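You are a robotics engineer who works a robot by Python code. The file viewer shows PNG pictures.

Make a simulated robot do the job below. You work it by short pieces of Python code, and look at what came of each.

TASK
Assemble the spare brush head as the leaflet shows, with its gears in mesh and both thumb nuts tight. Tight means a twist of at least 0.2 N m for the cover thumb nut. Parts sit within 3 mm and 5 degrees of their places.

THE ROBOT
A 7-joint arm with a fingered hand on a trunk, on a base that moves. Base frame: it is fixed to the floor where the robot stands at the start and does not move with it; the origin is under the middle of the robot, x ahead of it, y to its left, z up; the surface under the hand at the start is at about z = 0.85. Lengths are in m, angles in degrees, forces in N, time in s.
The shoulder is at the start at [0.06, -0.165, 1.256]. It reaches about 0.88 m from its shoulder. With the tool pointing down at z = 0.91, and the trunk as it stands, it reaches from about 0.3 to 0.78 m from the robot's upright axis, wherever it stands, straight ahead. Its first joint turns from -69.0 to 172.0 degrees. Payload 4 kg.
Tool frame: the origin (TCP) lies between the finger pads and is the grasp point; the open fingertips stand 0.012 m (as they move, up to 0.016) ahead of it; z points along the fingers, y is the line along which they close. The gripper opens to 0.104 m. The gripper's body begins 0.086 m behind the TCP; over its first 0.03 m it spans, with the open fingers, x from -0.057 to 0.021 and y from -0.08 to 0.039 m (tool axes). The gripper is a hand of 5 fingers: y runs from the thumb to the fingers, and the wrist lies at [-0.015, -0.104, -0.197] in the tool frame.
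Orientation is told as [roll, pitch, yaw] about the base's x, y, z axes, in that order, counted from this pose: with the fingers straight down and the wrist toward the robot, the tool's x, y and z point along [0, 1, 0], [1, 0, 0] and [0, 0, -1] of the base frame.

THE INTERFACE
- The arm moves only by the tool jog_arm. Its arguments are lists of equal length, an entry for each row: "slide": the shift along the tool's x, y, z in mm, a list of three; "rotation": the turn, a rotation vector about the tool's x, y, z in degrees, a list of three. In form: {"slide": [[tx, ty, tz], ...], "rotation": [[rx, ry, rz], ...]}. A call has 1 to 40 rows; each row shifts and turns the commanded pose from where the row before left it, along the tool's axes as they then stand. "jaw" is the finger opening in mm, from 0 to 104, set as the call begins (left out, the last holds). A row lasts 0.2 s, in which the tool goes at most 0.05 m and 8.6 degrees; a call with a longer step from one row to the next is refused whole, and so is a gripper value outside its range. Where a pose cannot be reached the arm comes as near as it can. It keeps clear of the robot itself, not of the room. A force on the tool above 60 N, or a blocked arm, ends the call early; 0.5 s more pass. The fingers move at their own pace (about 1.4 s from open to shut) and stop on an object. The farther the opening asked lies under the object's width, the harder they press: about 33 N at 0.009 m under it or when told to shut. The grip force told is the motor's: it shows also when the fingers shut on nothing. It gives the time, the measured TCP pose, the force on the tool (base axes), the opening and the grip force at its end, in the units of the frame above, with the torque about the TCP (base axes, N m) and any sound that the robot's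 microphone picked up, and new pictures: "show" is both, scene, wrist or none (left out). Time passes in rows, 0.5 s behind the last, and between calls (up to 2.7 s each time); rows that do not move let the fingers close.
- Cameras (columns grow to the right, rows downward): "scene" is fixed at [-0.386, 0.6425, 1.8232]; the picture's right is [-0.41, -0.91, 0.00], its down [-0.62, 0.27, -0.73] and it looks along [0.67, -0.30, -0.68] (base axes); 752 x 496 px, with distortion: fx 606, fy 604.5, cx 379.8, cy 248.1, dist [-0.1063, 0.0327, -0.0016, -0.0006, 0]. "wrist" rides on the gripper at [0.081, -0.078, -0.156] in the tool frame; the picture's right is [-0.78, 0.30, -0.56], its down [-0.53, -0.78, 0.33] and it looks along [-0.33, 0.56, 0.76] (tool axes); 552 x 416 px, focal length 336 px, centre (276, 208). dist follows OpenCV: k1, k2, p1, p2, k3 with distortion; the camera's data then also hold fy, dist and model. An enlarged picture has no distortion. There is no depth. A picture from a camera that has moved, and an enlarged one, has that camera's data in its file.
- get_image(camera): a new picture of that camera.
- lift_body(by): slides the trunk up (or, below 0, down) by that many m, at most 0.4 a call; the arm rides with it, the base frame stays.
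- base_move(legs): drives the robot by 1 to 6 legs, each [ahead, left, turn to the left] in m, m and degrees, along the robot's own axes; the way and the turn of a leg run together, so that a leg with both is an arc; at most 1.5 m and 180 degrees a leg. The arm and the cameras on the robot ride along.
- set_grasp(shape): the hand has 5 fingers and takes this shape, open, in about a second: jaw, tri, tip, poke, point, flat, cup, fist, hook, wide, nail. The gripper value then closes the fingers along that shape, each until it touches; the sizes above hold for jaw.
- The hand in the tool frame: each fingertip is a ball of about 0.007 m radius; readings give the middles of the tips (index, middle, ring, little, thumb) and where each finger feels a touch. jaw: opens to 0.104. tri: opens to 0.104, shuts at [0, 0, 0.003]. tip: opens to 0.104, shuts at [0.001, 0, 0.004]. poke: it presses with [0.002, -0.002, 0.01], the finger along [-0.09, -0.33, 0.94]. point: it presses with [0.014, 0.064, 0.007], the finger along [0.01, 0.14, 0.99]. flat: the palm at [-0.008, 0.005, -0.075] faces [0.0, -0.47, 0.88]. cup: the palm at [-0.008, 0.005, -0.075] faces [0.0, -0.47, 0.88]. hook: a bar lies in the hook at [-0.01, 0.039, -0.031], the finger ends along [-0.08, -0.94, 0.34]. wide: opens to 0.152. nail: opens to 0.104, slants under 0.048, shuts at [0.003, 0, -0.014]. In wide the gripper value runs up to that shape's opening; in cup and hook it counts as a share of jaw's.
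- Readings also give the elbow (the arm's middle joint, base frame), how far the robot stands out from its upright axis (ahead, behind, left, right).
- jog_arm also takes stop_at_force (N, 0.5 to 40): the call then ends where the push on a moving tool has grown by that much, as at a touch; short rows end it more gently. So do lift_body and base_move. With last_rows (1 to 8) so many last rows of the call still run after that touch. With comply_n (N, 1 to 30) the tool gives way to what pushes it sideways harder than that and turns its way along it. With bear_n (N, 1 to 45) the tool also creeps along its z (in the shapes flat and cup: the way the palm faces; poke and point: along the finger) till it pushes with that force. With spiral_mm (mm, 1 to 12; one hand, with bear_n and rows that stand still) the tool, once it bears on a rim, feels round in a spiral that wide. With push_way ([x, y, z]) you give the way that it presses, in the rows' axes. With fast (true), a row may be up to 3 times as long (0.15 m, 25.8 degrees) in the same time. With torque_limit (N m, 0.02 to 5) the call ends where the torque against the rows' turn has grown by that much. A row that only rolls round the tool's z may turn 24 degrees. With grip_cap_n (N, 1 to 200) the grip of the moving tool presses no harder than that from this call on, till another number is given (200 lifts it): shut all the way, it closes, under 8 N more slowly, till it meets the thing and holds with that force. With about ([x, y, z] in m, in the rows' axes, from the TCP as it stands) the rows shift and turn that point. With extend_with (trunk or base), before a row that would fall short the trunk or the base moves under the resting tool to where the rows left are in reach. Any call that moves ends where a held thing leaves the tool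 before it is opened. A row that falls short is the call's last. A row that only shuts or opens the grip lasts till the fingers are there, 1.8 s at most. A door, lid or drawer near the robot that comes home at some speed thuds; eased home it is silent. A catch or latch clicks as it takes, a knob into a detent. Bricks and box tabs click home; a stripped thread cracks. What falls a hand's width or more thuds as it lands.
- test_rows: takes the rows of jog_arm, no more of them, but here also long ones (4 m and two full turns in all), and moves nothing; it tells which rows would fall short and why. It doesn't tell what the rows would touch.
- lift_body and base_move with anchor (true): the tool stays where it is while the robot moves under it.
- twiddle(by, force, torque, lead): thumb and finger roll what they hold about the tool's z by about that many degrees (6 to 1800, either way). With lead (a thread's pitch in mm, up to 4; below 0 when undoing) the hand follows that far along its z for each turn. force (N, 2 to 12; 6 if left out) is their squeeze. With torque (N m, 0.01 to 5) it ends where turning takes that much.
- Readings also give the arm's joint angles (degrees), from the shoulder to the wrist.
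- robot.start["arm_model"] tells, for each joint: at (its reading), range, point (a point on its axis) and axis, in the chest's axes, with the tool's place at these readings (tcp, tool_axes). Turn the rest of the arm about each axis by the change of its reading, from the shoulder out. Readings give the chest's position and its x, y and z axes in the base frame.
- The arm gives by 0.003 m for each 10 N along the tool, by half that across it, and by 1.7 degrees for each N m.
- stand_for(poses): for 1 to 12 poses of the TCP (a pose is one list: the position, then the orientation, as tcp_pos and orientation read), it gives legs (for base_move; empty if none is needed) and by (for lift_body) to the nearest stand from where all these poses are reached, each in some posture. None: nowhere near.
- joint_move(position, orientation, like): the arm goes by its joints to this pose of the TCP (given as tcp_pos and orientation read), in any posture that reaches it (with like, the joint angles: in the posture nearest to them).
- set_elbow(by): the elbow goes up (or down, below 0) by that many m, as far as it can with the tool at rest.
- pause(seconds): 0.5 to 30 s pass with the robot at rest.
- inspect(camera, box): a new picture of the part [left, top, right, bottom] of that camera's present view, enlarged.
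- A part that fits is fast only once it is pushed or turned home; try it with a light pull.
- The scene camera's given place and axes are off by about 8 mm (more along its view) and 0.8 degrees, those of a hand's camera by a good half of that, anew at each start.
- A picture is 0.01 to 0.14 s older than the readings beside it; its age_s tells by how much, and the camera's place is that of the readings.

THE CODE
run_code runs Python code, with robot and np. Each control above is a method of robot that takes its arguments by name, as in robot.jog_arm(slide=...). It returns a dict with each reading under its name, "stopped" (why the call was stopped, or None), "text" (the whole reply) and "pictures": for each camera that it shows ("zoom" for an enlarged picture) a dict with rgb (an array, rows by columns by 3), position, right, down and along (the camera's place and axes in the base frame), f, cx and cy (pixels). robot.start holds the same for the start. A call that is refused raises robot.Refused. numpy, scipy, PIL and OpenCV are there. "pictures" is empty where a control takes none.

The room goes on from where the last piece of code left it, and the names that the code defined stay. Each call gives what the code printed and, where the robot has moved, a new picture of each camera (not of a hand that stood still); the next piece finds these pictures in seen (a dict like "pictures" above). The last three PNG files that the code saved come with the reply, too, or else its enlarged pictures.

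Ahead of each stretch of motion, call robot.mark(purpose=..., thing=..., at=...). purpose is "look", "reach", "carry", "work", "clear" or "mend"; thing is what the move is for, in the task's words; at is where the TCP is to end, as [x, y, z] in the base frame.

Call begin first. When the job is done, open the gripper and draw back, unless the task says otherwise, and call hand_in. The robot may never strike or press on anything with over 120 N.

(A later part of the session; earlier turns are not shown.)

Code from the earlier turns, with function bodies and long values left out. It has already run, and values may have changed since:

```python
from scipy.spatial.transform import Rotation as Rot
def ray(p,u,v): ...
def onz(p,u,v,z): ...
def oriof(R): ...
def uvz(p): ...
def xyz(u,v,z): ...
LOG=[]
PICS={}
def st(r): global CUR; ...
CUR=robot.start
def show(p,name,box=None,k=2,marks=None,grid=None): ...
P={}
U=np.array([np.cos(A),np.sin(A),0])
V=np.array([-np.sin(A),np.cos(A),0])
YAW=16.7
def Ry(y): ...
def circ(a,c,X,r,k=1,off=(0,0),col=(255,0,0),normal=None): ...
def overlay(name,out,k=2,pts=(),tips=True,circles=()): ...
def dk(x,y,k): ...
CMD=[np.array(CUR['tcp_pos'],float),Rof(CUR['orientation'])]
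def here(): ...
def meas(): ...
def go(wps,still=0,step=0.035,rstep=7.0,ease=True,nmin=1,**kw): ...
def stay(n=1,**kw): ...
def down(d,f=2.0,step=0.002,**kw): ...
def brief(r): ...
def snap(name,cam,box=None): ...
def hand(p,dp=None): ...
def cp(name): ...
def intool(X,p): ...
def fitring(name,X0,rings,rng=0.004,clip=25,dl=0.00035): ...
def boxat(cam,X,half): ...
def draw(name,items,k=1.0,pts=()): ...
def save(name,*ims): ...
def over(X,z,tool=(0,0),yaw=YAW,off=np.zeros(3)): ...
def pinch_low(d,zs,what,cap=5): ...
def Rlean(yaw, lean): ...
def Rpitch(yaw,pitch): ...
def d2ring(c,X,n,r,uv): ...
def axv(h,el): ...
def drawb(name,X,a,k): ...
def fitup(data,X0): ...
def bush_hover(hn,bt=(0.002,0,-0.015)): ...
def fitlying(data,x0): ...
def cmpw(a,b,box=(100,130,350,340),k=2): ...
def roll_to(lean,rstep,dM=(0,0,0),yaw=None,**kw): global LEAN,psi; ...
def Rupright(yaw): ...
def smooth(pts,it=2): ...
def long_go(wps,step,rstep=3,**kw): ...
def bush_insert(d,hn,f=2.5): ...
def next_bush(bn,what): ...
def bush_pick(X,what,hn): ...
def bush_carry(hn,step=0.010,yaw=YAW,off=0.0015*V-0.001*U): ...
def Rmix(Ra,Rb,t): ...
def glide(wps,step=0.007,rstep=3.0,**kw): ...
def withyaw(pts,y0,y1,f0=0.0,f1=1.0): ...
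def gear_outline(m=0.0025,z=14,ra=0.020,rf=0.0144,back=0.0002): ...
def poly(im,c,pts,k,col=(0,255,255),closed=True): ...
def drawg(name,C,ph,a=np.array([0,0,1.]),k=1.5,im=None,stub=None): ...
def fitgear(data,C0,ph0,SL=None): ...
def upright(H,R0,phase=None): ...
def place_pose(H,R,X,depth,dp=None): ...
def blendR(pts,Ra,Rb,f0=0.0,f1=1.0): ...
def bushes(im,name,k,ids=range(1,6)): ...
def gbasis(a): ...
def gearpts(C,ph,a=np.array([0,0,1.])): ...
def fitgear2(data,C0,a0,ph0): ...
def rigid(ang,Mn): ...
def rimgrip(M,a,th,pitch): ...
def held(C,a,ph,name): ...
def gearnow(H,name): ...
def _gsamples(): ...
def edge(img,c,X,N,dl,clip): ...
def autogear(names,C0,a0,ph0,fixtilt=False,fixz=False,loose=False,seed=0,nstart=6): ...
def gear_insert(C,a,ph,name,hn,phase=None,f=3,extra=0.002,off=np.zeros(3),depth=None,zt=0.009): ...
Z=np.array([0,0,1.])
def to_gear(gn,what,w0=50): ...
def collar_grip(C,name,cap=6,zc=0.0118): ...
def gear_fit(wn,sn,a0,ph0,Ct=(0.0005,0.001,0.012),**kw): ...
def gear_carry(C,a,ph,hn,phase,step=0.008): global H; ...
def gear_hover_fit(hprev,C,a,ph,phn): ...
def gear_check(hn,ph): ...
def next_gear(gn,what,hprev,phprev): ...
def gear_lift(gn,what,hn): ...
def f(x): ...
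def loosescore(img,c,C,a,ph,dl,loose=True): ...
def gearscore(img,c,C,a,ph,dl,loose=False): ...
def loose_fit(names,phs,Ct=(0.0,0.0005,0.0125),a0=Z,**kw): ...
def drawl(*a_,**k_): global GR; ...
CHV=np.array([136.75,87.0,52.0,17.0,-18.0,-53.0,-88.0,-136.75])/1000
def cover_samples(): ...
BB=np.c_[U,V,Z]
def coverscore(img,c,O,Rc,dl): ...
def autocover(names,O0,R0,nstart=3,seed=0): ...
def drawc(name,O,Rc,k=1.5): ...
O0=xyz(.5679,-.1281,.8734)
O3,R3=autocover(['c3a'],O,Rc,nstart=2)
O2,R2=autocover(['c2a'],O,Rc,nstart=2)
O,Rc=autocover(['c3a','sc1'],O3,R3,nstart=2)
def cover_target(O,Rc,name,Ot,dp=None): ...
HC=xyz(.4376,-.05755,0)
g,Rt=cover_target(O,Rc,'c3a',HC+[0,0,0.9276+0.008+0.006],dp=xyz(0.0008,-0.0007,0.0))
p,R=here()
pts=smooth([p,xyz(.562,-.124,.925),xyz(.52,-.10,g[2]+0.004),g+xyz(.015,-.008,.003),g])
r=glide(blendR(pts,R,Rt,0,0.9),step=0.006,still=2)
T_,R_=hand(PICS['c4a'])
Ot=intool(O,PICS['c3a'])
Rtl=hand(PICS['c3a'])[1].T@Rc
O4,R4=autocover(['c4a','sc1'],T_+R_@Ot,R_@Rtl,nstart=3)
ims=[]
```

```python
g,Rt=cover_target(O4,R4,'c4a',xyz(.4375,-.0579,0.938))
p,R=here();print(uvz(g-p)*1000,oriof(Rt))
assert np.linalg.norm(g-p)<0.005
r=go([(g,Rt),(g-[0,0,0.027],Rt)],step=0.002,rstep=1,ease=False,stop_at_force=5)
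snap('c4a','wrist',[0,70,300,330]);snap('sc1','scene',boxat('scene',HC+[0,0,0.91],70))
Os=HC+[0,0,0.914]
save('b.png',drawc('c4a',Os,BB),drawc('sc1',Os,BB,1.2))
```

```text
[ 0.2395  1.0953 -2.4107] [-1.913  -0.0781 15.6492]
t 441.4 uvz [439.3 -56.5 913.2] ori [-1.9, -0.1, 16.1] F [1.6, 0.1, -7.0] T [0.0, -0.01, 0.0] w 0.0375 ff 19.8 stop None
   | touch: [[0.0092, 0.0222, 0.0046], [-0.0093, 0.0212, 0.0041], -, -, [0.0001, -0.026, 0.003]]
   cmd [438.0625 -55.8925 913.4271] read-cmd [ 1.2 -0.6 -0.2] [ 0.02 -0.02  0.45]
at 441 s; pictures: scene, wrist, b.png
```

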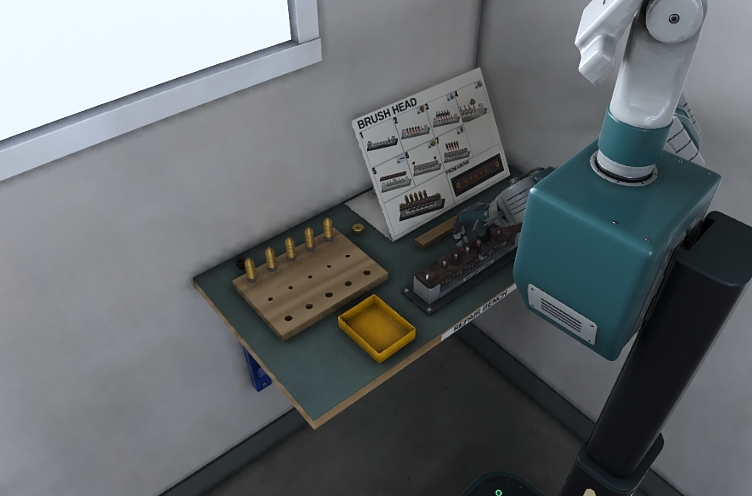

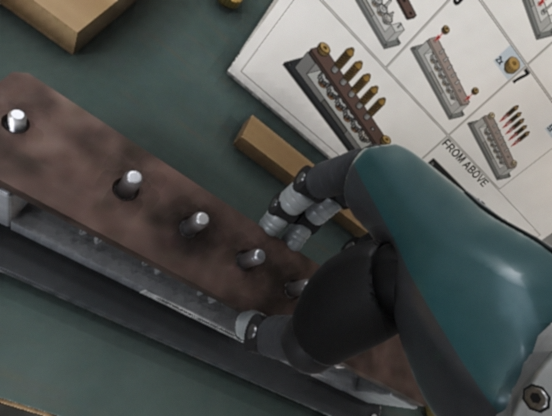

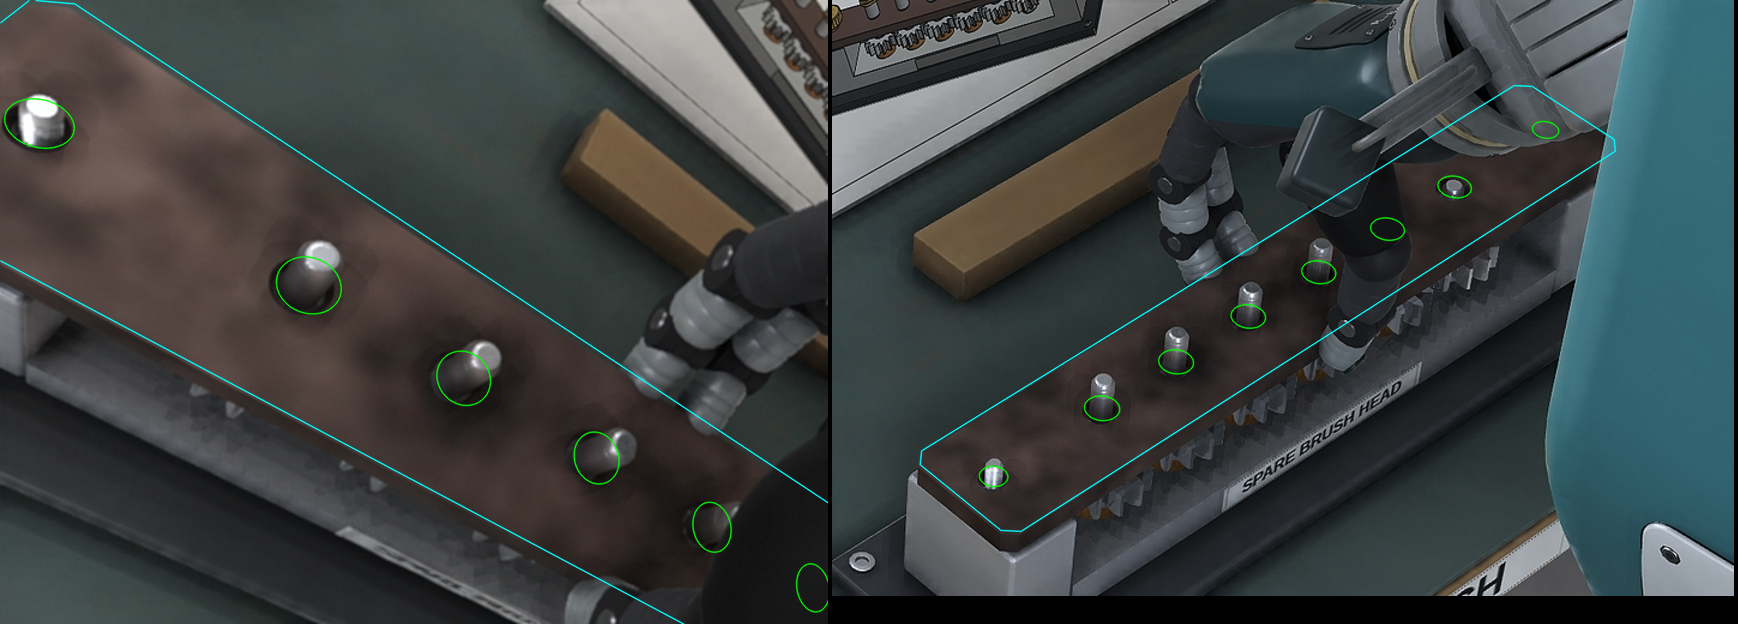

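```python
r=down(0.006,6,0.001)
r=st(robot.pause(seconds=0.5));print(r['text'].split('\n')[:6])
snap('c4a','wrist',[0,70,300,330]);snap('sc1','scene',boxat('scene',HC+[0,0,0.91],70))
O5,R5=autocover(['c4a','sc1'],HC+[0,0,0.9125],BB,nstart=2)
snap('sp','scene',boxat('scene',P['sL']-[0,0,0.012],20))
save('b.png',show(PICS['sp'],None,k=1.2),drawc('sc1',O5,R5,1.2))
```

```text
t 443.1 uvz [439.9 -57.6 912.7] ori [-1.9, -0.2, 16.1] F [1.2, -1.3, -6.0] T [0.05, -0.03, -0.02] w 0.0376 ff 20.0 stop stopped in row 6: the force on the tool changed by as much as was asked; the commanded pose now lies on the row's line, as far along as the tool got
   | touch: [[0.0089, 0.0218, 0.004], [-0.0091, 0.0217, 0.0039], -, -, [0.0002, -0.0265, 0.0033]]
   cmd [438.0625 -55.8925 912.6771] read-cmd [ 1.8 -1.7  0. ] [ 0.05 -0.11  0.45]
['clock: 443.6', 'tcp_pos: [0.4379, 0.0712, 0.9127]', 'orientation: [-1.9, -0.2, 16.1]', 'wrist_force: [3.4, -0.8, -5.9]', 'mean force: [2.03, -1.02, -6.23]', 'torque: [-0.03, -0.06, 0.04]']
[32.4, 32.4] top middle [437.59 -56.79 912.07] rot about u,v,z [-0.03  0.   -0.02] ends [437.6  80.  912. ] [ 437.5 -193.5  912.1]
at 444 s; pictures: scene, wrist, b.png
```

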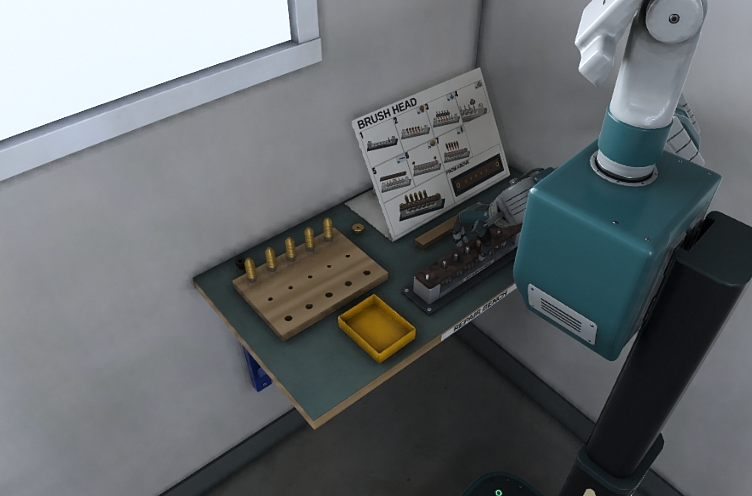

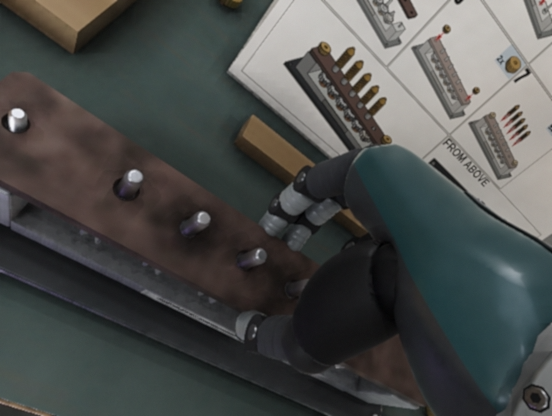

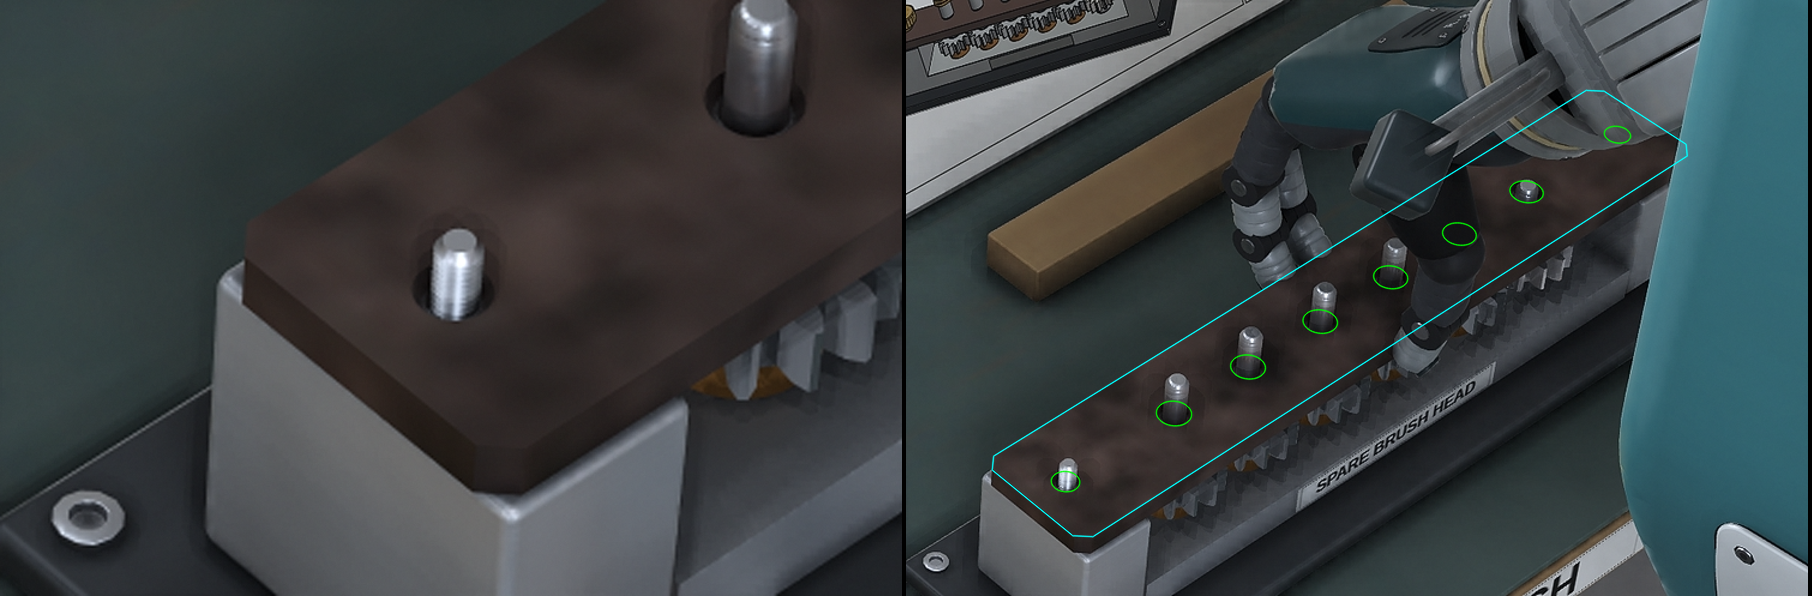

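```python
for l in LOG[-60:]:
    if 'elbow' in l: print((uvz(l['tcp_pos'])*1000).round(0),np.round(l['orientation']),'elbow',(uvz(l['elbow'])*1000).round(0),l.get('stands_out',l.get('stands out')),l.get('joint_angles',l.get('joint angles')))
print([k for k in CUR])
snap('sn','scene',boxat('scene',P['nutL']-[0,0,0.005],16));snap('sn2','scene',boxat('scene',P['nutL']+[0,0,0.03],70))
save('a.png',show(PICS['sn'],None,k=1.2),show(PICS['sn2'],None,k=1.2))
```

```text
. 16.] elbow [ 308.  -49. 1061.] [0.657, 0.24, 0.24, 0.265] [33.6, 6.5, -43.1, 84.1, 0.0, -79.6, 47.5]
[632. 194. 897.] [-0.  0. 16.] elbow [ 304.  -46. 1055.] [0.66, 0.24, 0.24, 0.262] [32.5, 5.8, -43.7, 79.7, -1.4, -74.9, 48.5]
[632. 195. 894.] [-0.  0. 16.] elbow [ 304.  -46. 1055.] [0.66, 0.24, 0.24, 0.261] [32.3, 5.8, -43.7, 79.3, -1.6, -74.3, 48.6]
[631. 195. 894.] [-0.  0. 16.] elbow [ 301.  -45. 1054.] [0.655, 0.24, 0.24, 0.262] [32.3, 5.8, -43.7, 79.4, -1.6, -74.4, 48.6]
[630. 194. 923.] [-0.  0. 16.] elbow [ 307.  -45. 1064.] [0.654, 0.24, 0.24, 0.262] [33.3, 6.0, -42.7, 83.3, -0.6, -78.9, 47.3]
[435.  -6. 927.] [ 0. -0.  8.] elbow [ 125. -242. 1062.] [0.439, 0.24, 0.24, 0.445] [-4.1, 37.7, -29.6, 131.3, -1.3, -84.3, 57.6]
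[437.  -6. 903.] [-1. -1.  7.] elbow [ 115. -234. 1057.] [0.44, 0.24, 0.24, 0.436] [-4.8, 36.0, -31.1, 127.6, -4.9, -82.2, 58.7]
[437.  -6. 904.] [-1. -1.  7.] elbow [ 116. -235. 1055.] [0.446, 0.24, 0.24, 0.436] [-4.8, 36.0, -31.1, 127.7, -4.9, -82.2, 58.7]
[631. 246. 924.] [-0. -0. 17.] elbow [ 319.  -12. 1074.] [0.663, 0.24, 0.24, 0.24] [37.0, 0.3, -47.1, 76.4, -2.2, -78.5, 51.4]
[632. 245. 896.] [-0. -0. 17.] elbow [ 314.   -7. 1068.] [0.665, 0.24, 0.24, 0.24] [35.9, 0.0, -47.5, 72.6, -3.4, -74.3, 52.4]
[633. 246. 894.] [-0. -0. 17.] elbow [ 313.   -8. 1068.] [0.665, 0.24, 0.24, 0.24] [35.8, -0.1, -47.5, 72.2, -3.5, -73.8, 52.5]
[633. 246. 895.] [-0. -0. 17.] elbow [ 313.   -8. 1068.] [0.659, 0.24, 0.24, 0.24] [35.8, -0.1, -47.5, 72.2, -3.5, -73.8, 52.5]
[632. 246. 923.] [-0. -0. 17.] elbow [ 319.  -10. 1073.] [0.658, 0.24, 0.24, 0.24] [36.8, 0.1, -46.5, 76.1, -2.6, -78.2, 51.0]
[552.  89. 928.] [-1. -2. 13.] elbow [ 240. -154. 1041.] [0.562, 0.24, 0.24, 0.365] [19.9, 23.3, -40.4, 109.5, 0.1, -84.9, 51.9]
[437. -42. 927.] [-1. -3.  9.] elbow [ 117. -284. 1096.] [0.435, 0.24, 0.24, 0.485] [-7.0, 46.3, -28.2, 132.0, 0.4, -77.5, 61.0]
[436. -42. 903.] [-1. -2.  9.] elbow [ 113. -278. 1089.] [0.435, 0.24, 0.24, 0.479] [-7.8, 44.9, -29.3, 128.5, -1.8, -75.4, 61.5]
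[437. -42. 903.] [-1. -2.  9.] elbow [ 113. -278. 1089.] [0.442, 0.24, 0.24, 0.479] [-7.8, 44.9, -29.2, 128.5, -1.8, -75.4, 61.4]
[631. 299. 924.] [-0. -0. 17.] elbow [ 350.   19. 1105.] [0.669, 0.24, 0.24, 0.24] [45.2, -3.4, -58.5, 67.0, 3.1, -77.1, 61.3]
[633. 299. 896.] [-0. -0. 17.] elbow [ 360.   10. 1115.] [0.669, 0.24, 0.24, 0.24] [48.1, -1.7, -66.7, 63.5, 8.1, -72.9, 67.3]
[633. 298. 895.] [-0. -0. 17.] elbow [ 365.    6. 1125.] [0.67, 0.24, 0.24, 0.24] [49.7, -1.1, -70.0, 62.8, 10.5, -71.9, 69.5]
[633. 298. 895.] [-1. -0. 17.] elbow [ 365.    6. 1125.] [0.664, 0.24, 0.24, 0.24] [49.7, -1.2, -70.0, 62.8, 10.4, -71.8, 69.5]
[632. 298. 925.] [-0. -0. 17.] elbow [ 372.   -0. 1133.] [0.664, 0.24, 0.24, 0.24] [51.0, -0.3, -68.6, 67.0, 11.5, -76.1, 68.3]
[555.  95. 928.] [ 0. -1. 13.] elbow [ 312. -202. 1115.] [0.568, 0.24, 0.24, 0.417] [38.4, 34.1, -65.0, 107.9, 12.3, -82.1, 73.2]
[436. -77. 925.] [ 0. -1. 10.] elbow [ 187. -350. 1217.] [0.433, 0.24, 0.24, 0.555] [19.3, 70.1, -61.1, 131.4, 8.2, -68.0, 86.0]
[436. -77. 902.] [ 0. -1.  9.] elbow [ 188. -347. 1200.] [0.433, 0.24, 0.24, 0.55] [17.8, 67.8, -61.9, 128.1, 5.7, -67.2, 86.5]
[436. -77. 903.] [ 0. -1.  9.] elbow [ 186. -345. 1199.] [0.439, 0.24, 0.24, 0.55] [17.8, 67.8, -61.9, 128.2, 5.7, -67.2, 86.6]
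[631. 352. 925.] [-0. -0. 17.] elbow [ 386.   50. 1163.] [0.674, 0.24, 0.24, 0.24] [58.2, -8.1, -77.9, 55.7, 19.0, -72.6, 74.2]
[633. 350. 898.] [-0. -0. 17.] elbow [ 381.   58. 1162.] [0.675, 0.24, 0.24, 0.24] [58.2, -9.2, -82.3, 50.8, 20.7, -67.8, 76.4]
[631. 349. 895.] [-0. -0. 17.] elbow [ 380.   57. 1163.] [0.674, 0.24, 0.24, 0.24] [57.8, -9.2, -82.3, 50.7, 20.3, -67.5, 76.6]
[632. 350. 893.] [-0. -0. 17.] elbow [ 379.   58. 1162.] [0.669, 0.24, 0.24, 0.24] [57.8, -9.3, -82.3, 50.2, 20.4, -67.3, 76.4]
[633. 350. 922.] [-0. -0. 17.] elbow [ 395.   48. 1176.] [0.668, 0.24, 0.24, 0.24] [61.6, -7.5, -84.5, 55.5, 24.6, -70.9, 77.9]
[558. 108. 928.] [-0. -1. 13.] elbow [ 363. -199. 1175.] [0.571, 0.24, 0.24, 0.412] [56.0, 35.4, -86.3, 106.6, 20.4, -79.3, 87.5]
[ 436. -111.  924.] [-0. -1.  9.] elbow [ 199. -365. 1271.] [0.429, 0.24, 0.24, 0.565] [43.3, 77.6, -88.7, 130.5, 8.0, -61.2, 94.5]
[ 437. -112.  902.] [-1. -1.  8.] elbow [ 206. -354. 1254.] [0.43, 0.24, 0.24, 0.559] [41.1, 74.4, -89.1, 127.4, 5.3, -63.2, 96.8]
[ 437. -112.  902.] [-1. -1.  8.] elbow [ 206. -356. 1256.] [0.438, 0.24, 0.24, 0.559] [41.1, 74.4, -89.1, 127.4, 5.3, -63.2, 96.9]
[395. 351. 896.] [-0. -1. 36.] elbow [ 352.  -13. 1102.] [0.444, 0.24, 0.24, 0.24] [46.5, 2.1, -94.3, 97.9, 8.6, -86.9, 83.7]
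[398. 352. 877.] [-0. -1. 36.] elbow [ 345.  -12. 1097.] [0.447, 0.24, 0.24, 0.24] [45.2, 2.1, -95.0, 94.8, 7.2, -83.9, 83.9]
[397. 351. 872.] [-0. -1. 36.] elbow [ 340.  -13. 1097.] [0.446, 0.24, 0.24, 0.24] [44.8, 2.0, -95.2, 94.1, 6.8, -83.4, 84.0]
[398. 351. 872.] [-0. -1. 36.] elbow [ 340.  -13. 1097.] [0.439, 0.24, 0.24, 0.24] [44.8, 1.9, -95.2, 94.0, 6.8, -83.3, 84.0]
[398. 351. 888.] [-0. -1. 36.] elbow [ 347.  -15. 1094.] [0.437, 0.24, 0.24, 0.24] [45.6, 2.1, -94.0, 96.4, 7.8, -85.4, 83.1]
[398. 351. 873.] [-0. -1. 36.] elbow [ 343.  -11. 1099.] [0.435, 0.24, 0.24, 0.24] [45.2, 2.0, -95.5, 94.3, 7.1, -83.4, 84.4]
[398. 351. 872.] [-0. -1. 36.] elbow [ 343.  -13. 1097.] [0.447, 0.24, 0.24, 0.24] [45.2, 2.0, -95.5, 94.2, 7.1, -83.3, 84.3]
[397. 357. 871.] [-0. -1. 36.] elbow [ 344.   -6. 1095.] [0.446, 0.24, 0.24, 0.24] [45.0, 1.0, -95.5, 93.3, 7.0, -83.4, 84.3]
[398. 357. 871.] [-0. -1. 36.] elbow [ 344.   -6. 1095.] [0.439, 0.24, 0.24, 0.24] [45.0, 1.1, -95.5, 93.3, 7.0, -83.3, 84.3]
[394. 358. 890.] [-0. -1. 36.] elbow [ 346.   -8. 1099.] [0.438, 0.24, 0.24, 0.24] [45.7, 1.1, -94.3, 95.7, 7.9, -85.7, 83.5]
[488. 105. 930.] [-1.  0. 23.] elbow [ 333. -229. 1164.] [0.507, 0.24, 0.24, 0.44] [50.2, 40.8, -85.4, 118.8, 16.6, -79.7, 82.2]
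[ 438. -144.  944.] [-1.  2. 10.] elbow [ 175. -374. 1297.] [0.432, 0.24, 0.24, 0.574] [41.8, 84.0, -82.9, 129.8, 16.9, -54.9, 86.1]
[ 438. -145.  903.] [-1.  1. 10.] elbow [ 187. -367. 1275.] [0.431, 0.24, 0.24, 0.569] [37.7, 79.9, -84.4, 124.6, 9.5, -53.0, 91.3]
[ 439. -145.  903.] [-1.  1. 10.] elbow [ 187. -367. 1275.] [0.438, 0.24, 0.24, 0.569] [37.7, 79.9, -84.4, 124.7, 9.5, -53.1, 91.3]
[ 445. -144.  940.] [-1.  1. 11.] elbow [ 181. -374. 1293.] [0.446, 0.24, 0.24, 0.573] [40.7, 82.9, -81.7, 128.2, 16.4, -53.8, 85.6]
[ 568. -127.  898.] [-0. -0. 17.] elbow [ 245. -335. 1237.] [0.58, 0.24, 0.24, 0.543] [46.6, 66.4, -80.0, 103.5, 26.4, -44.5, 68.9]
[ 570. -129.  885.] [ 0. -0. 17.] elbow [ 248. -329. 1230.] [0.58, 0.24, 0.24, 0.54] [45.2, 65.2, -79.9, 101.3, 24.9, -43.4, 70.0]
[ 569. -128.  873.] [ 0. -0. 17.] elbow [ 249. -326. 1224.] [0.581, 0.24, 0.24, 0.537] [44.2, 64.1, -79.9, 99.7, 23.7, -42.5, 70.6]
[ 569. -129.  873.] [ 0. -0. 17.] elbow [ 249. -328. 1223.] [0.576, 0.24, 0.24, 0.537] [44.2, 64.1, -79.8, 99.8, 23.6, -42.5, 70.7]
[ 570. -128.  886.] [ 0. -0. 17.] elbow [ 249. -332. 1229.] [0.576, 0.24, 0.24, 0.541] [45.1, 65.3, -79.4, 101.8, 25.2, -43.9, 69.7]
[ 569. -129.  885.] [ 0. -0. 17.] elbow [ 250. -330. 1231.] [0.575, 0.24, 0.24, 0.541] [45.1, 65.3, -79.4, 101.7, 25.2, -43.8, 69.7]
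[438. -59. 942.] [-1. -0. 16.] elbow [ 219. -347. 1243.] [0.451, 0.24, 0.24, 0.552] [39.9, 71.0, -80.8, 133.1, 12.1, -67.5, 85.2]
[439. -57. 913.] [-2. -0. 16.] elbow [ 226. -342. 1230.] [0.452, 0.24, 0.24, 0.546] [39.3, 68.5, -83.9, 129.4, 8.3, -66.5, 87.1]
[440. -58. 913.] [-2. -0. 16.] elbow [ 227. -342. 1229.] [0.452, 0.24, 0.24, 0.545] [39.1, 68.3, -83.8, 129.3, 8.2, -66.5, 87.2]
[440. -58. 913.] [-2. -0. 16.] elbow [ 227. -342. 1229.] [0.452, 0.24, 0.24, 0.545] [39.1, 68.3, -83.8, 129.3, 8.1, -66.5, 87.2]
['stopped', 'text', 'clock', 'tcp_pos', 'orientation', 'wrist_force', 'mean force', 'torque', 'gripper_width', 'finger_force', 'shape', 'fingertips', 'touch', 'joint angles', 'elbow', 'trunk travel left (down, up)', 'robot x, y, heading', 'stands out', 'chest position', 'chest axes', 'pictures']
at 444 s; pictures: a.png
```

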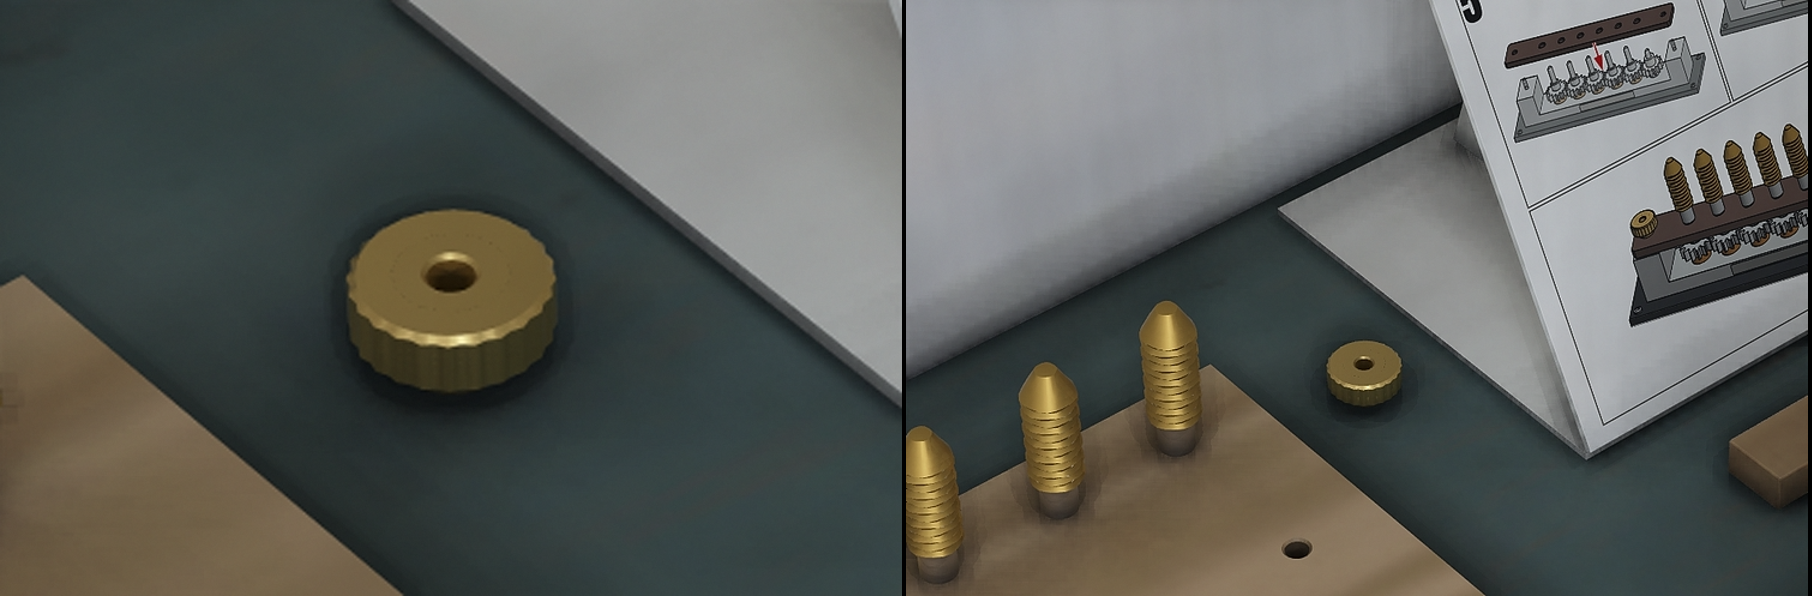

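```python
snap('sw1','scene',[430,300,630,432]);snap('sw2','scene',[440,60,600,210])
save('a.png',show(PICS['sw1'],None,k=1.2),show(PICS['sw2'],None,k=1.2))
print(PICS['sw1']['rgb'].shape,PICS['sw2']['rgb'].shape)
print(robot.start['text'])
```

```text
(497, 752, 3) (497, 752, 3)
clock: 0.0
tcp_pos: [0.535, -0.1127, 1.0936]
orientation: [0.0, 0.1, -0.1]
wrist_force: [-1.0, 0.1, 0.4]
torque: [-0.01, 0.02, 0.02]
gripper_width: 0.1036
finger_force: 0.0
shape: jaw
fingertips: [[0.0058, 0.0575, 0.0031], [-0.011, 0.0592, 0.0036], [-0.0281, 0.0589, 0.0007], [-0.0431, 0.0576, -0.0187], [0.0003, -0.0586, 0.0021]]
joint angles: [45.3, 21.8, -23.6, 118.6, 25.7, -115.2, 33.8]
elbow: [0.2989, -0.2838, 1.0449]
trunk travel left (down, up): [-0.751, 0.159]
robot x, y, heading: [-0.0004, -0.0014, 0.1]
stands out: [0.612, 0.24, 0.24, 0.357]
chest position: [0.0025, -0.0028, 1.2577]
chest axes: [[1.0, 0.0, -0.0025], [0.0, 1.0, 0.002], [0.0025, -0.002, 1.0]]
at 444 s; pictures: a.png
```

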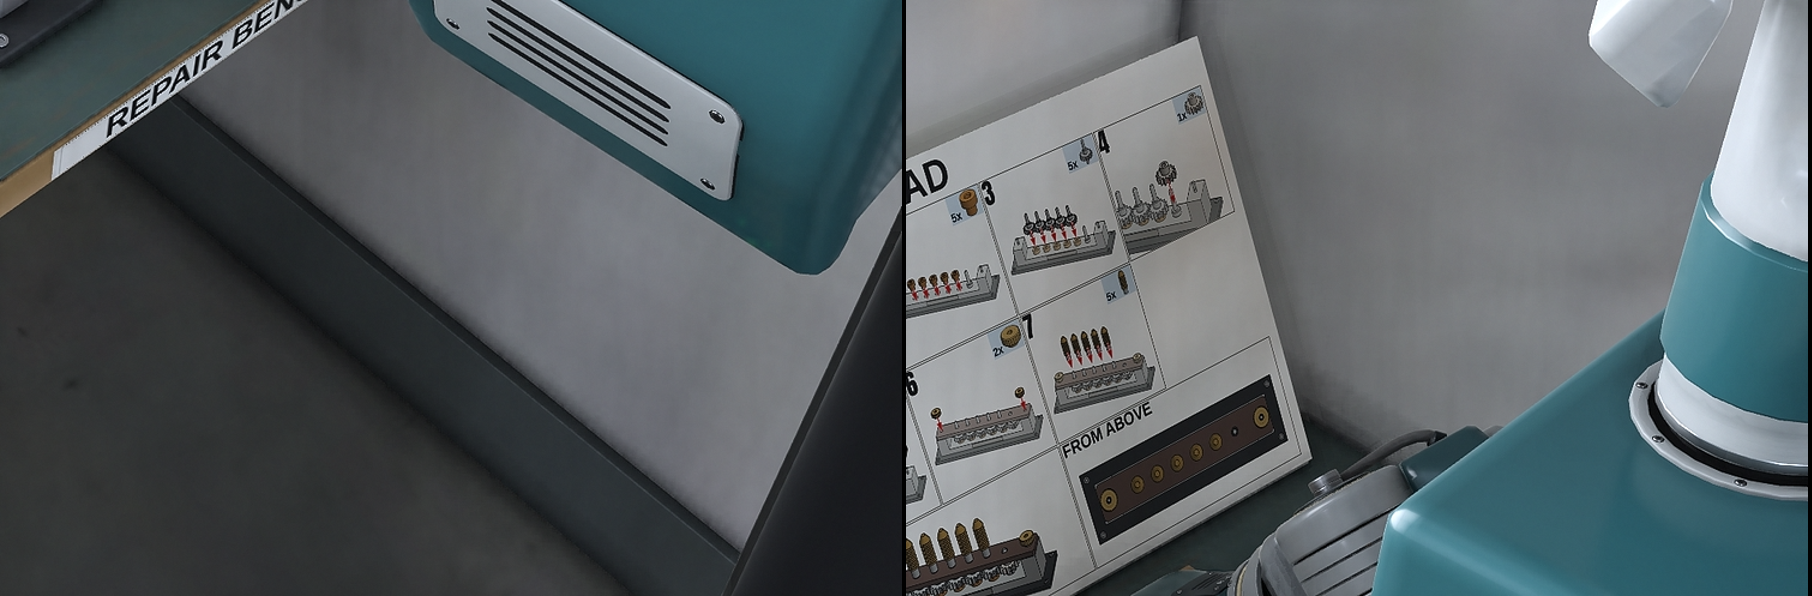

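```python
c1_,c2_=cp('sw1'),cp('sw2')
for px in ((110,150),(350,358),(625,590)): print('skirting foot',uvz(onz(c1_,*dk(*px,1.2),0.0))*1000)
for px in ((185,97),(740,553)):
    print('skirting top at wall',[ (uvz(onz(c1_,*dk(*px,1.2),z))*1000).round(0) for z in (0.08,0.1,0.12)])
for px in ((399,413),(450,445)): print('table edge',uvz(onz(c2_,*dk(*px,1.2),0.85))*1000)
c3_=cp('sn2');print('table back edge',uvz(onz(c3_,*dk(20,370,1.2),0.85))*1000,uvz(onz(c3_,*dk(540,112,1.2),0.85))*1000)
for px in ((374,211),(681,457)): print('leaflet base',uvz(onz(c3_,*dk(*px,1.2),0.851))*1000)
o,d=ray(c2_,*dk(278,15,1.2))
for uu in (0.82,0.83,0.84): t=(uu-o@U)/(d@U);print('corner',uvz(o+t*d)*1000)
print('robot',uvz(np.array([-0.0052,0.1248,0]))*1000)
```

```text
skirting foot [ 766.0387 -435.6003    0.    ]
skirting foot [ 483.993  -432.6051    0.    ]
skirting foot [ 208.4896 -434.0103    0.    ]
skirting top at wall [array([ 724., -476.,   80.]), array([ 714., -462.,  100.]), array([ 703., -448.,  120.])]
skirting top at wall [array([ 155., -473.,   80.]), array([ 151., -460.,  100.]), array([ 148., -446.,  120.])]
table edge [ 661.2006 -446.3165  850.    ]
table edge [ 611.6653 -444.1589  850.    ]
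table back edge [820.8124 178.2198 850.    ] [818.7806 -76.4977 850.    ]
leaflet base [809.9465  16.2978 851.    ]
leaflet base [620.2161  17.3908 851.    ]
corner [ 820.     -449.7061 1095.125 ]
corner [ 830.     -461.3814 1087.8452]
corner [ 840.     -473.0566 1080.5653]
robot [ 30.8819 121.0305   0.    ]
at 444 s; pictures: none, as the robot has not moved
```

```python
p,R=here()
robot.mark(purpose='clear',thing='cover',at=[p[0],p[1],0.952])
stay(1,jaw=60)
r=go([(np.r_[p[:2],0.952],R)],step=0.015)
g=over(P['nutR'],0.888,(0.0004,0))
robot.mark(purpose='reach',thing='right thumb nut',at=[g[0],g[1],0.863])
pm0,Rm0=meas()
r=st(robot.base_move(legs=[[-0.017,0.034,0]]));brief(r);print(r['robot x, y, heading'])
pm,Rm=meas();print('moved',uvz(pm-pm0)*1000)
CMD[0]=CMD[0]+(pm-pm0)*[1,1,0];CMD[1]=Rot.from_rotvec([0,0,Rot.from_matrix(Rm@Rm0.T).as_rotvec()[2]]).as_matrix()@CMD[1]
ST=(*r['robot x, y, heading'],0.08)
r=st(robot.set_grasp(shape='tip'));brief(r);print(r['fingertips'])
snap('wc','wrist');snap('sc1','scene',boxat('scene',HC+[0,0,0.91],70))
overlay('wc','a.png',k=1.5,pts=['sL']+[P['h%d'%i]+[0,0,0.056] for i in range(1,6)]);save('b.png',drawc('sc1',HC+[0,0,0.912],BB,1.5))
```

```text
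t 445.1 uvz [438.7 -56.7 912.5] ori [-1.9, -0.1, 16.1] F [0.5, -0.1, -0.1] T [0.0, 0.01, 0.06] w 0.0609 ff 0.1 stop None
   | mean force: [0.78, -0.22, -0.66]
   cmd [438.0625 -55.8925 912.6771] read-cmd [ 0.7 -0.8 -0.2] [ 0.02 -0.02  0.45]
t 446.5 uvz [439.7 -57.  952.4] ori [-1.9, -0.1, 16.2] F [0.9, -0.2, 0.2] T [0.0, 0.0, 0.0] w 0.0609 ff 0.1 stop None
   cmd [438.0625 -55.8925 952.    ] read-cmd [ 1.6 -1.2  0.4] [ 0.02 -0.02  0.55]
t 448.1 uvz [418.6 -26.2 952.8] ori [-1.9, -0.1, 16.1] F [0.0, 0.5, -0.3] T [-0.01, 0.01, 0.0] w 0.0609 ff 0.1 stop None
[-0.0287, 0.1449, 22.1]
moved [-21.0239  30.8423   0.4   ]
t 449.0 uvz [418.6 -26.3 952.8] ori [-1.9, -0.1, 16.1] F [0.9, 0.1, -0.7] T [0.06, 0.01, 0.01] w 0.0936 ff 0.0 stop None
[[0.0009, 0.0535, 0.0045], [-0.0091, -0.0038, -0.0461], [-0.0254, -0.0071, -0.0555], [-0.0362, -0.0078, -0.0623], [-0.0002, -0.0586, 0.0004]]
at 449 s; pictures: scene, wrist, a.png, b.png
```

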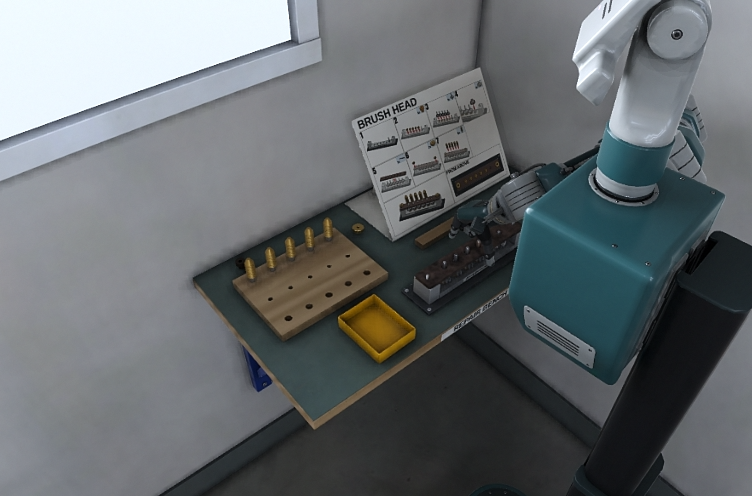

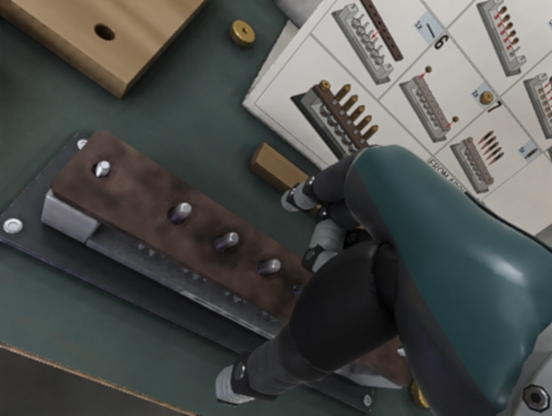

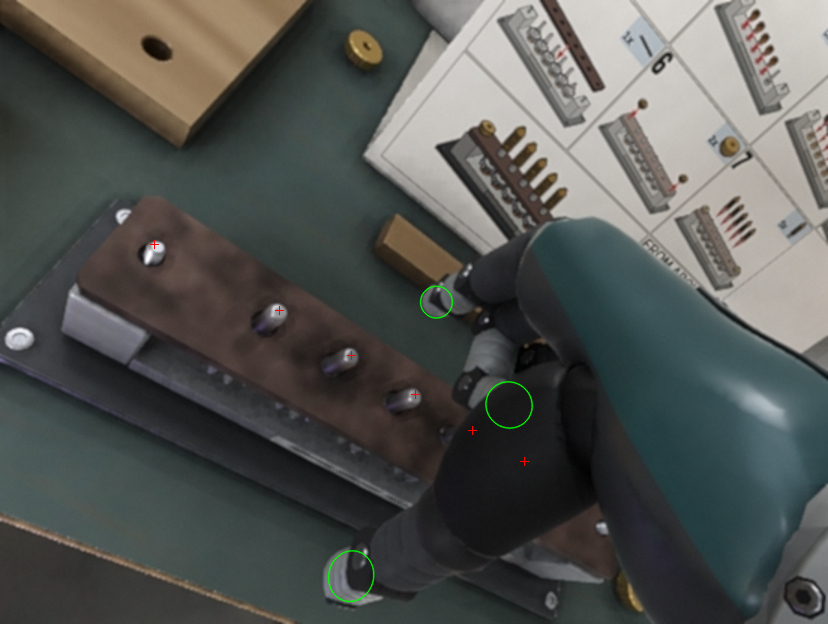

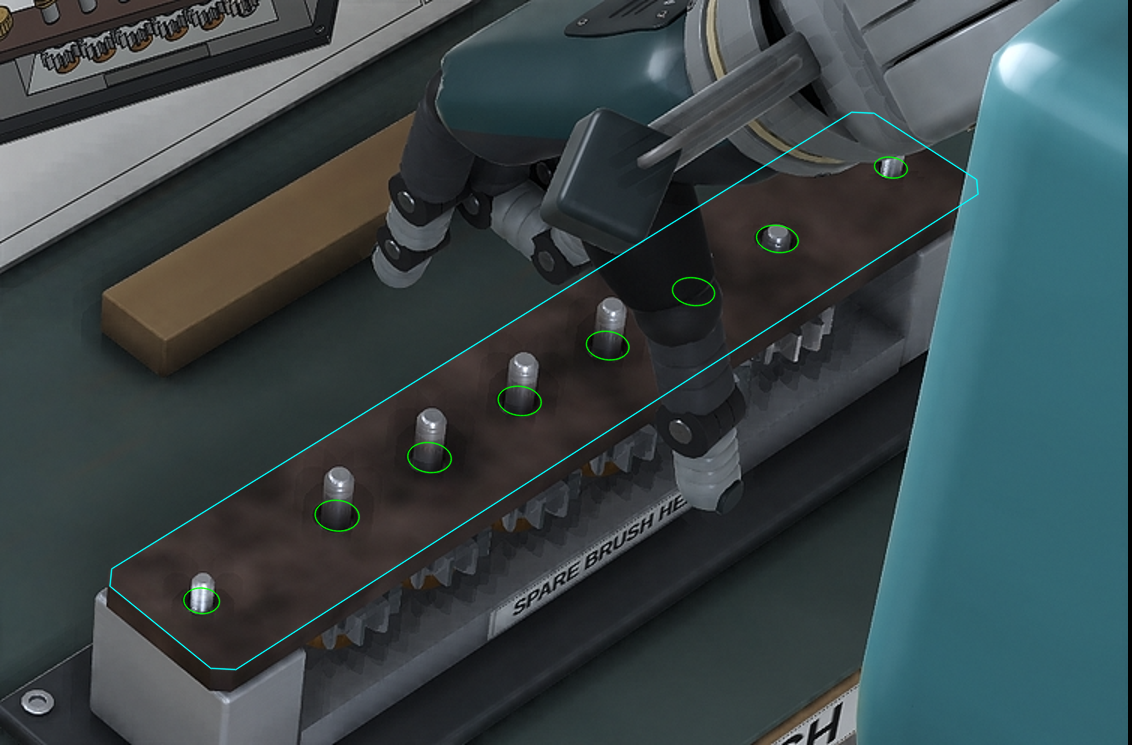

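```python
p,R=here();R1=Ry(YAW)
g=over(P['nutR'],0.885,(0.0004,0),off=0.001*U-0.001*V)
wps=[(xyz(.432,-.22,.955),R1),(np.r_[(g+0.02*V)[:2],0.935],R1),(np.r_[(g+0.002*V)[:2],0.905],R1),(g,R1)]
r=go(wps,step=0.025,jaw=38);print(r['fingertips'],uvz(r['elbow'])*1000,r['joint angles'],r['stands out'])
NB=[205,215,325,335]
snap('wn','wrist',NB)
NUT=[(0,0.0121,0.6),(-0.0009,0.013,1.0),(0,0.0033,0.6),(-0.0085,0.013,0.3)]
Xn,s=fitring('wn',P['nutR'],NUT);print(uvz(Xn)*1000,s,intool(Xn,PICS['wn'])*1000)
save('a.png',draw('wn',[(Xn,NUT)],k=1.5),show(PICS['wn'],None,k=1.5))
```

```text
t 454.4 uvz [ 439.6 -302.8  885.6] ori [0.2, 0.0, 17.3] F [-0.9, 0.1, 0.5] T [0.04, -0.01, -0.03] w 0.0368 ff 0.0 stop None
   cmd [ 434.0464 -304.1895  885.    ] read-cmd [5.6 1.4 0.6] [0.19 0.06 0.6 ]
[[0.0, 0.0258, 0.003], [-0.0089, -0.0034, -0.0465], [-0.0254, -0.0071, -0.0555], [-0.0362, -0.0078, -0.0623], [0.0006, -0.0269, 0.0028]] [ 126.1985 -351.907  1326.6   ] [34.2, 91.1, -83.4, 97.4, 22.6, -9.9, 71.4] [0.435, 0.24, 0.24, 0.57]
[ 436.3233 -305.8124  863.7061] 36.88560485839844 [-3.478  -3.4499 21.0382]
at 454 s; pictures: scene, wrist, a.png
```

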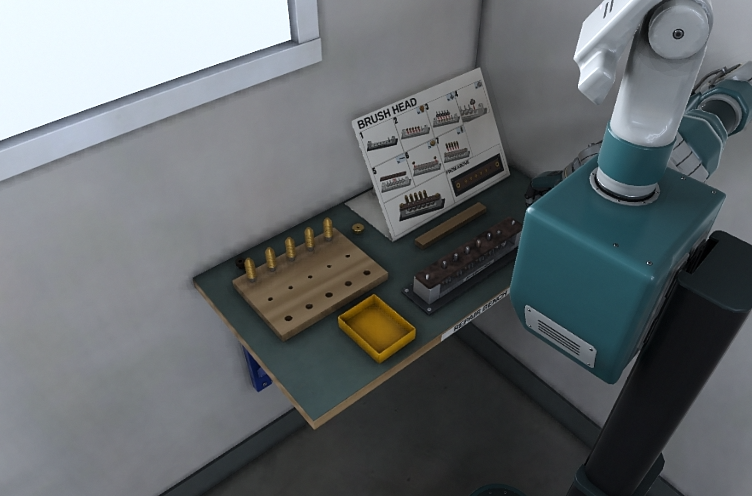

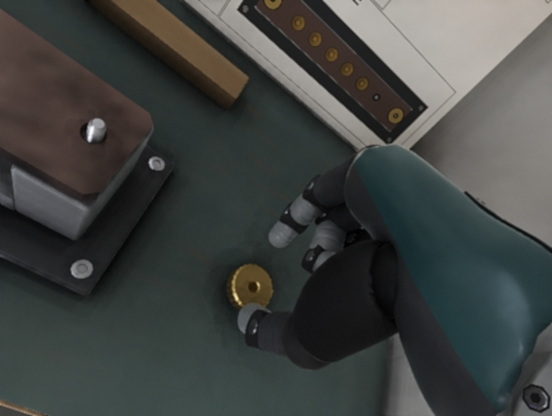

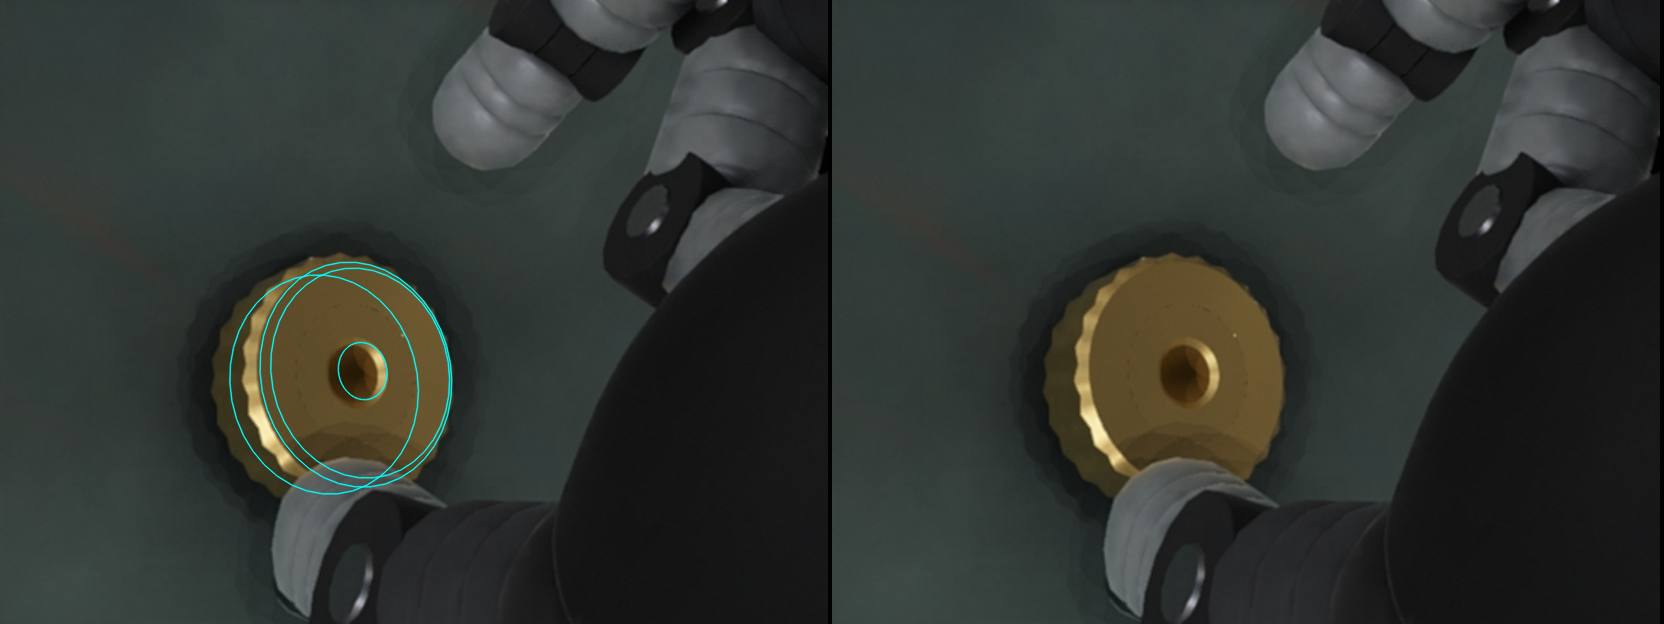

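```python
cw=cp('wn')
Xn=onz(cw,*dk(357.5,373,1.5),0.8637)
for px in ((258,350),(243,375),(452,385),(340,254),(212,372),(329,372),(388,376)):
    print(px,np.linalg.norm(onz(cw,*dk(*px,1.5),0.8637)-Xn)*1000)
NUT=[(0,0.0128,0.8),(-0.0012,0.0139,0.8),(0,0.0038,1.0),(-0.009,0.0139,0.3)]
Xn,s=fitring('wn',Xn,NUT,0.002);print(uvz(Xn)*1000,s,intool(Xn,PICS['wn'])*1000)
save('a.png',draw('wn',[(Xn,NUT)],k=1.5),draw('sn',[(P['nutL'],NUT)],k=1.2))
```

```text
(258, 350) 13.114114956699904
(243, 375) 14.878573853411984
(452, 385) 13.168754323057481
(340, 254) 14.02774995522179
(212, 372) 18.686364083481262
(329, 372) 3.8088094052185606
(388, 376) 4.156781123401175
[ 435.8843 -305.2043  863.7   ] 56.9383544921875 [-2.8654 -3.8827 21.0465]
at 454 s; pictures: a.png
```

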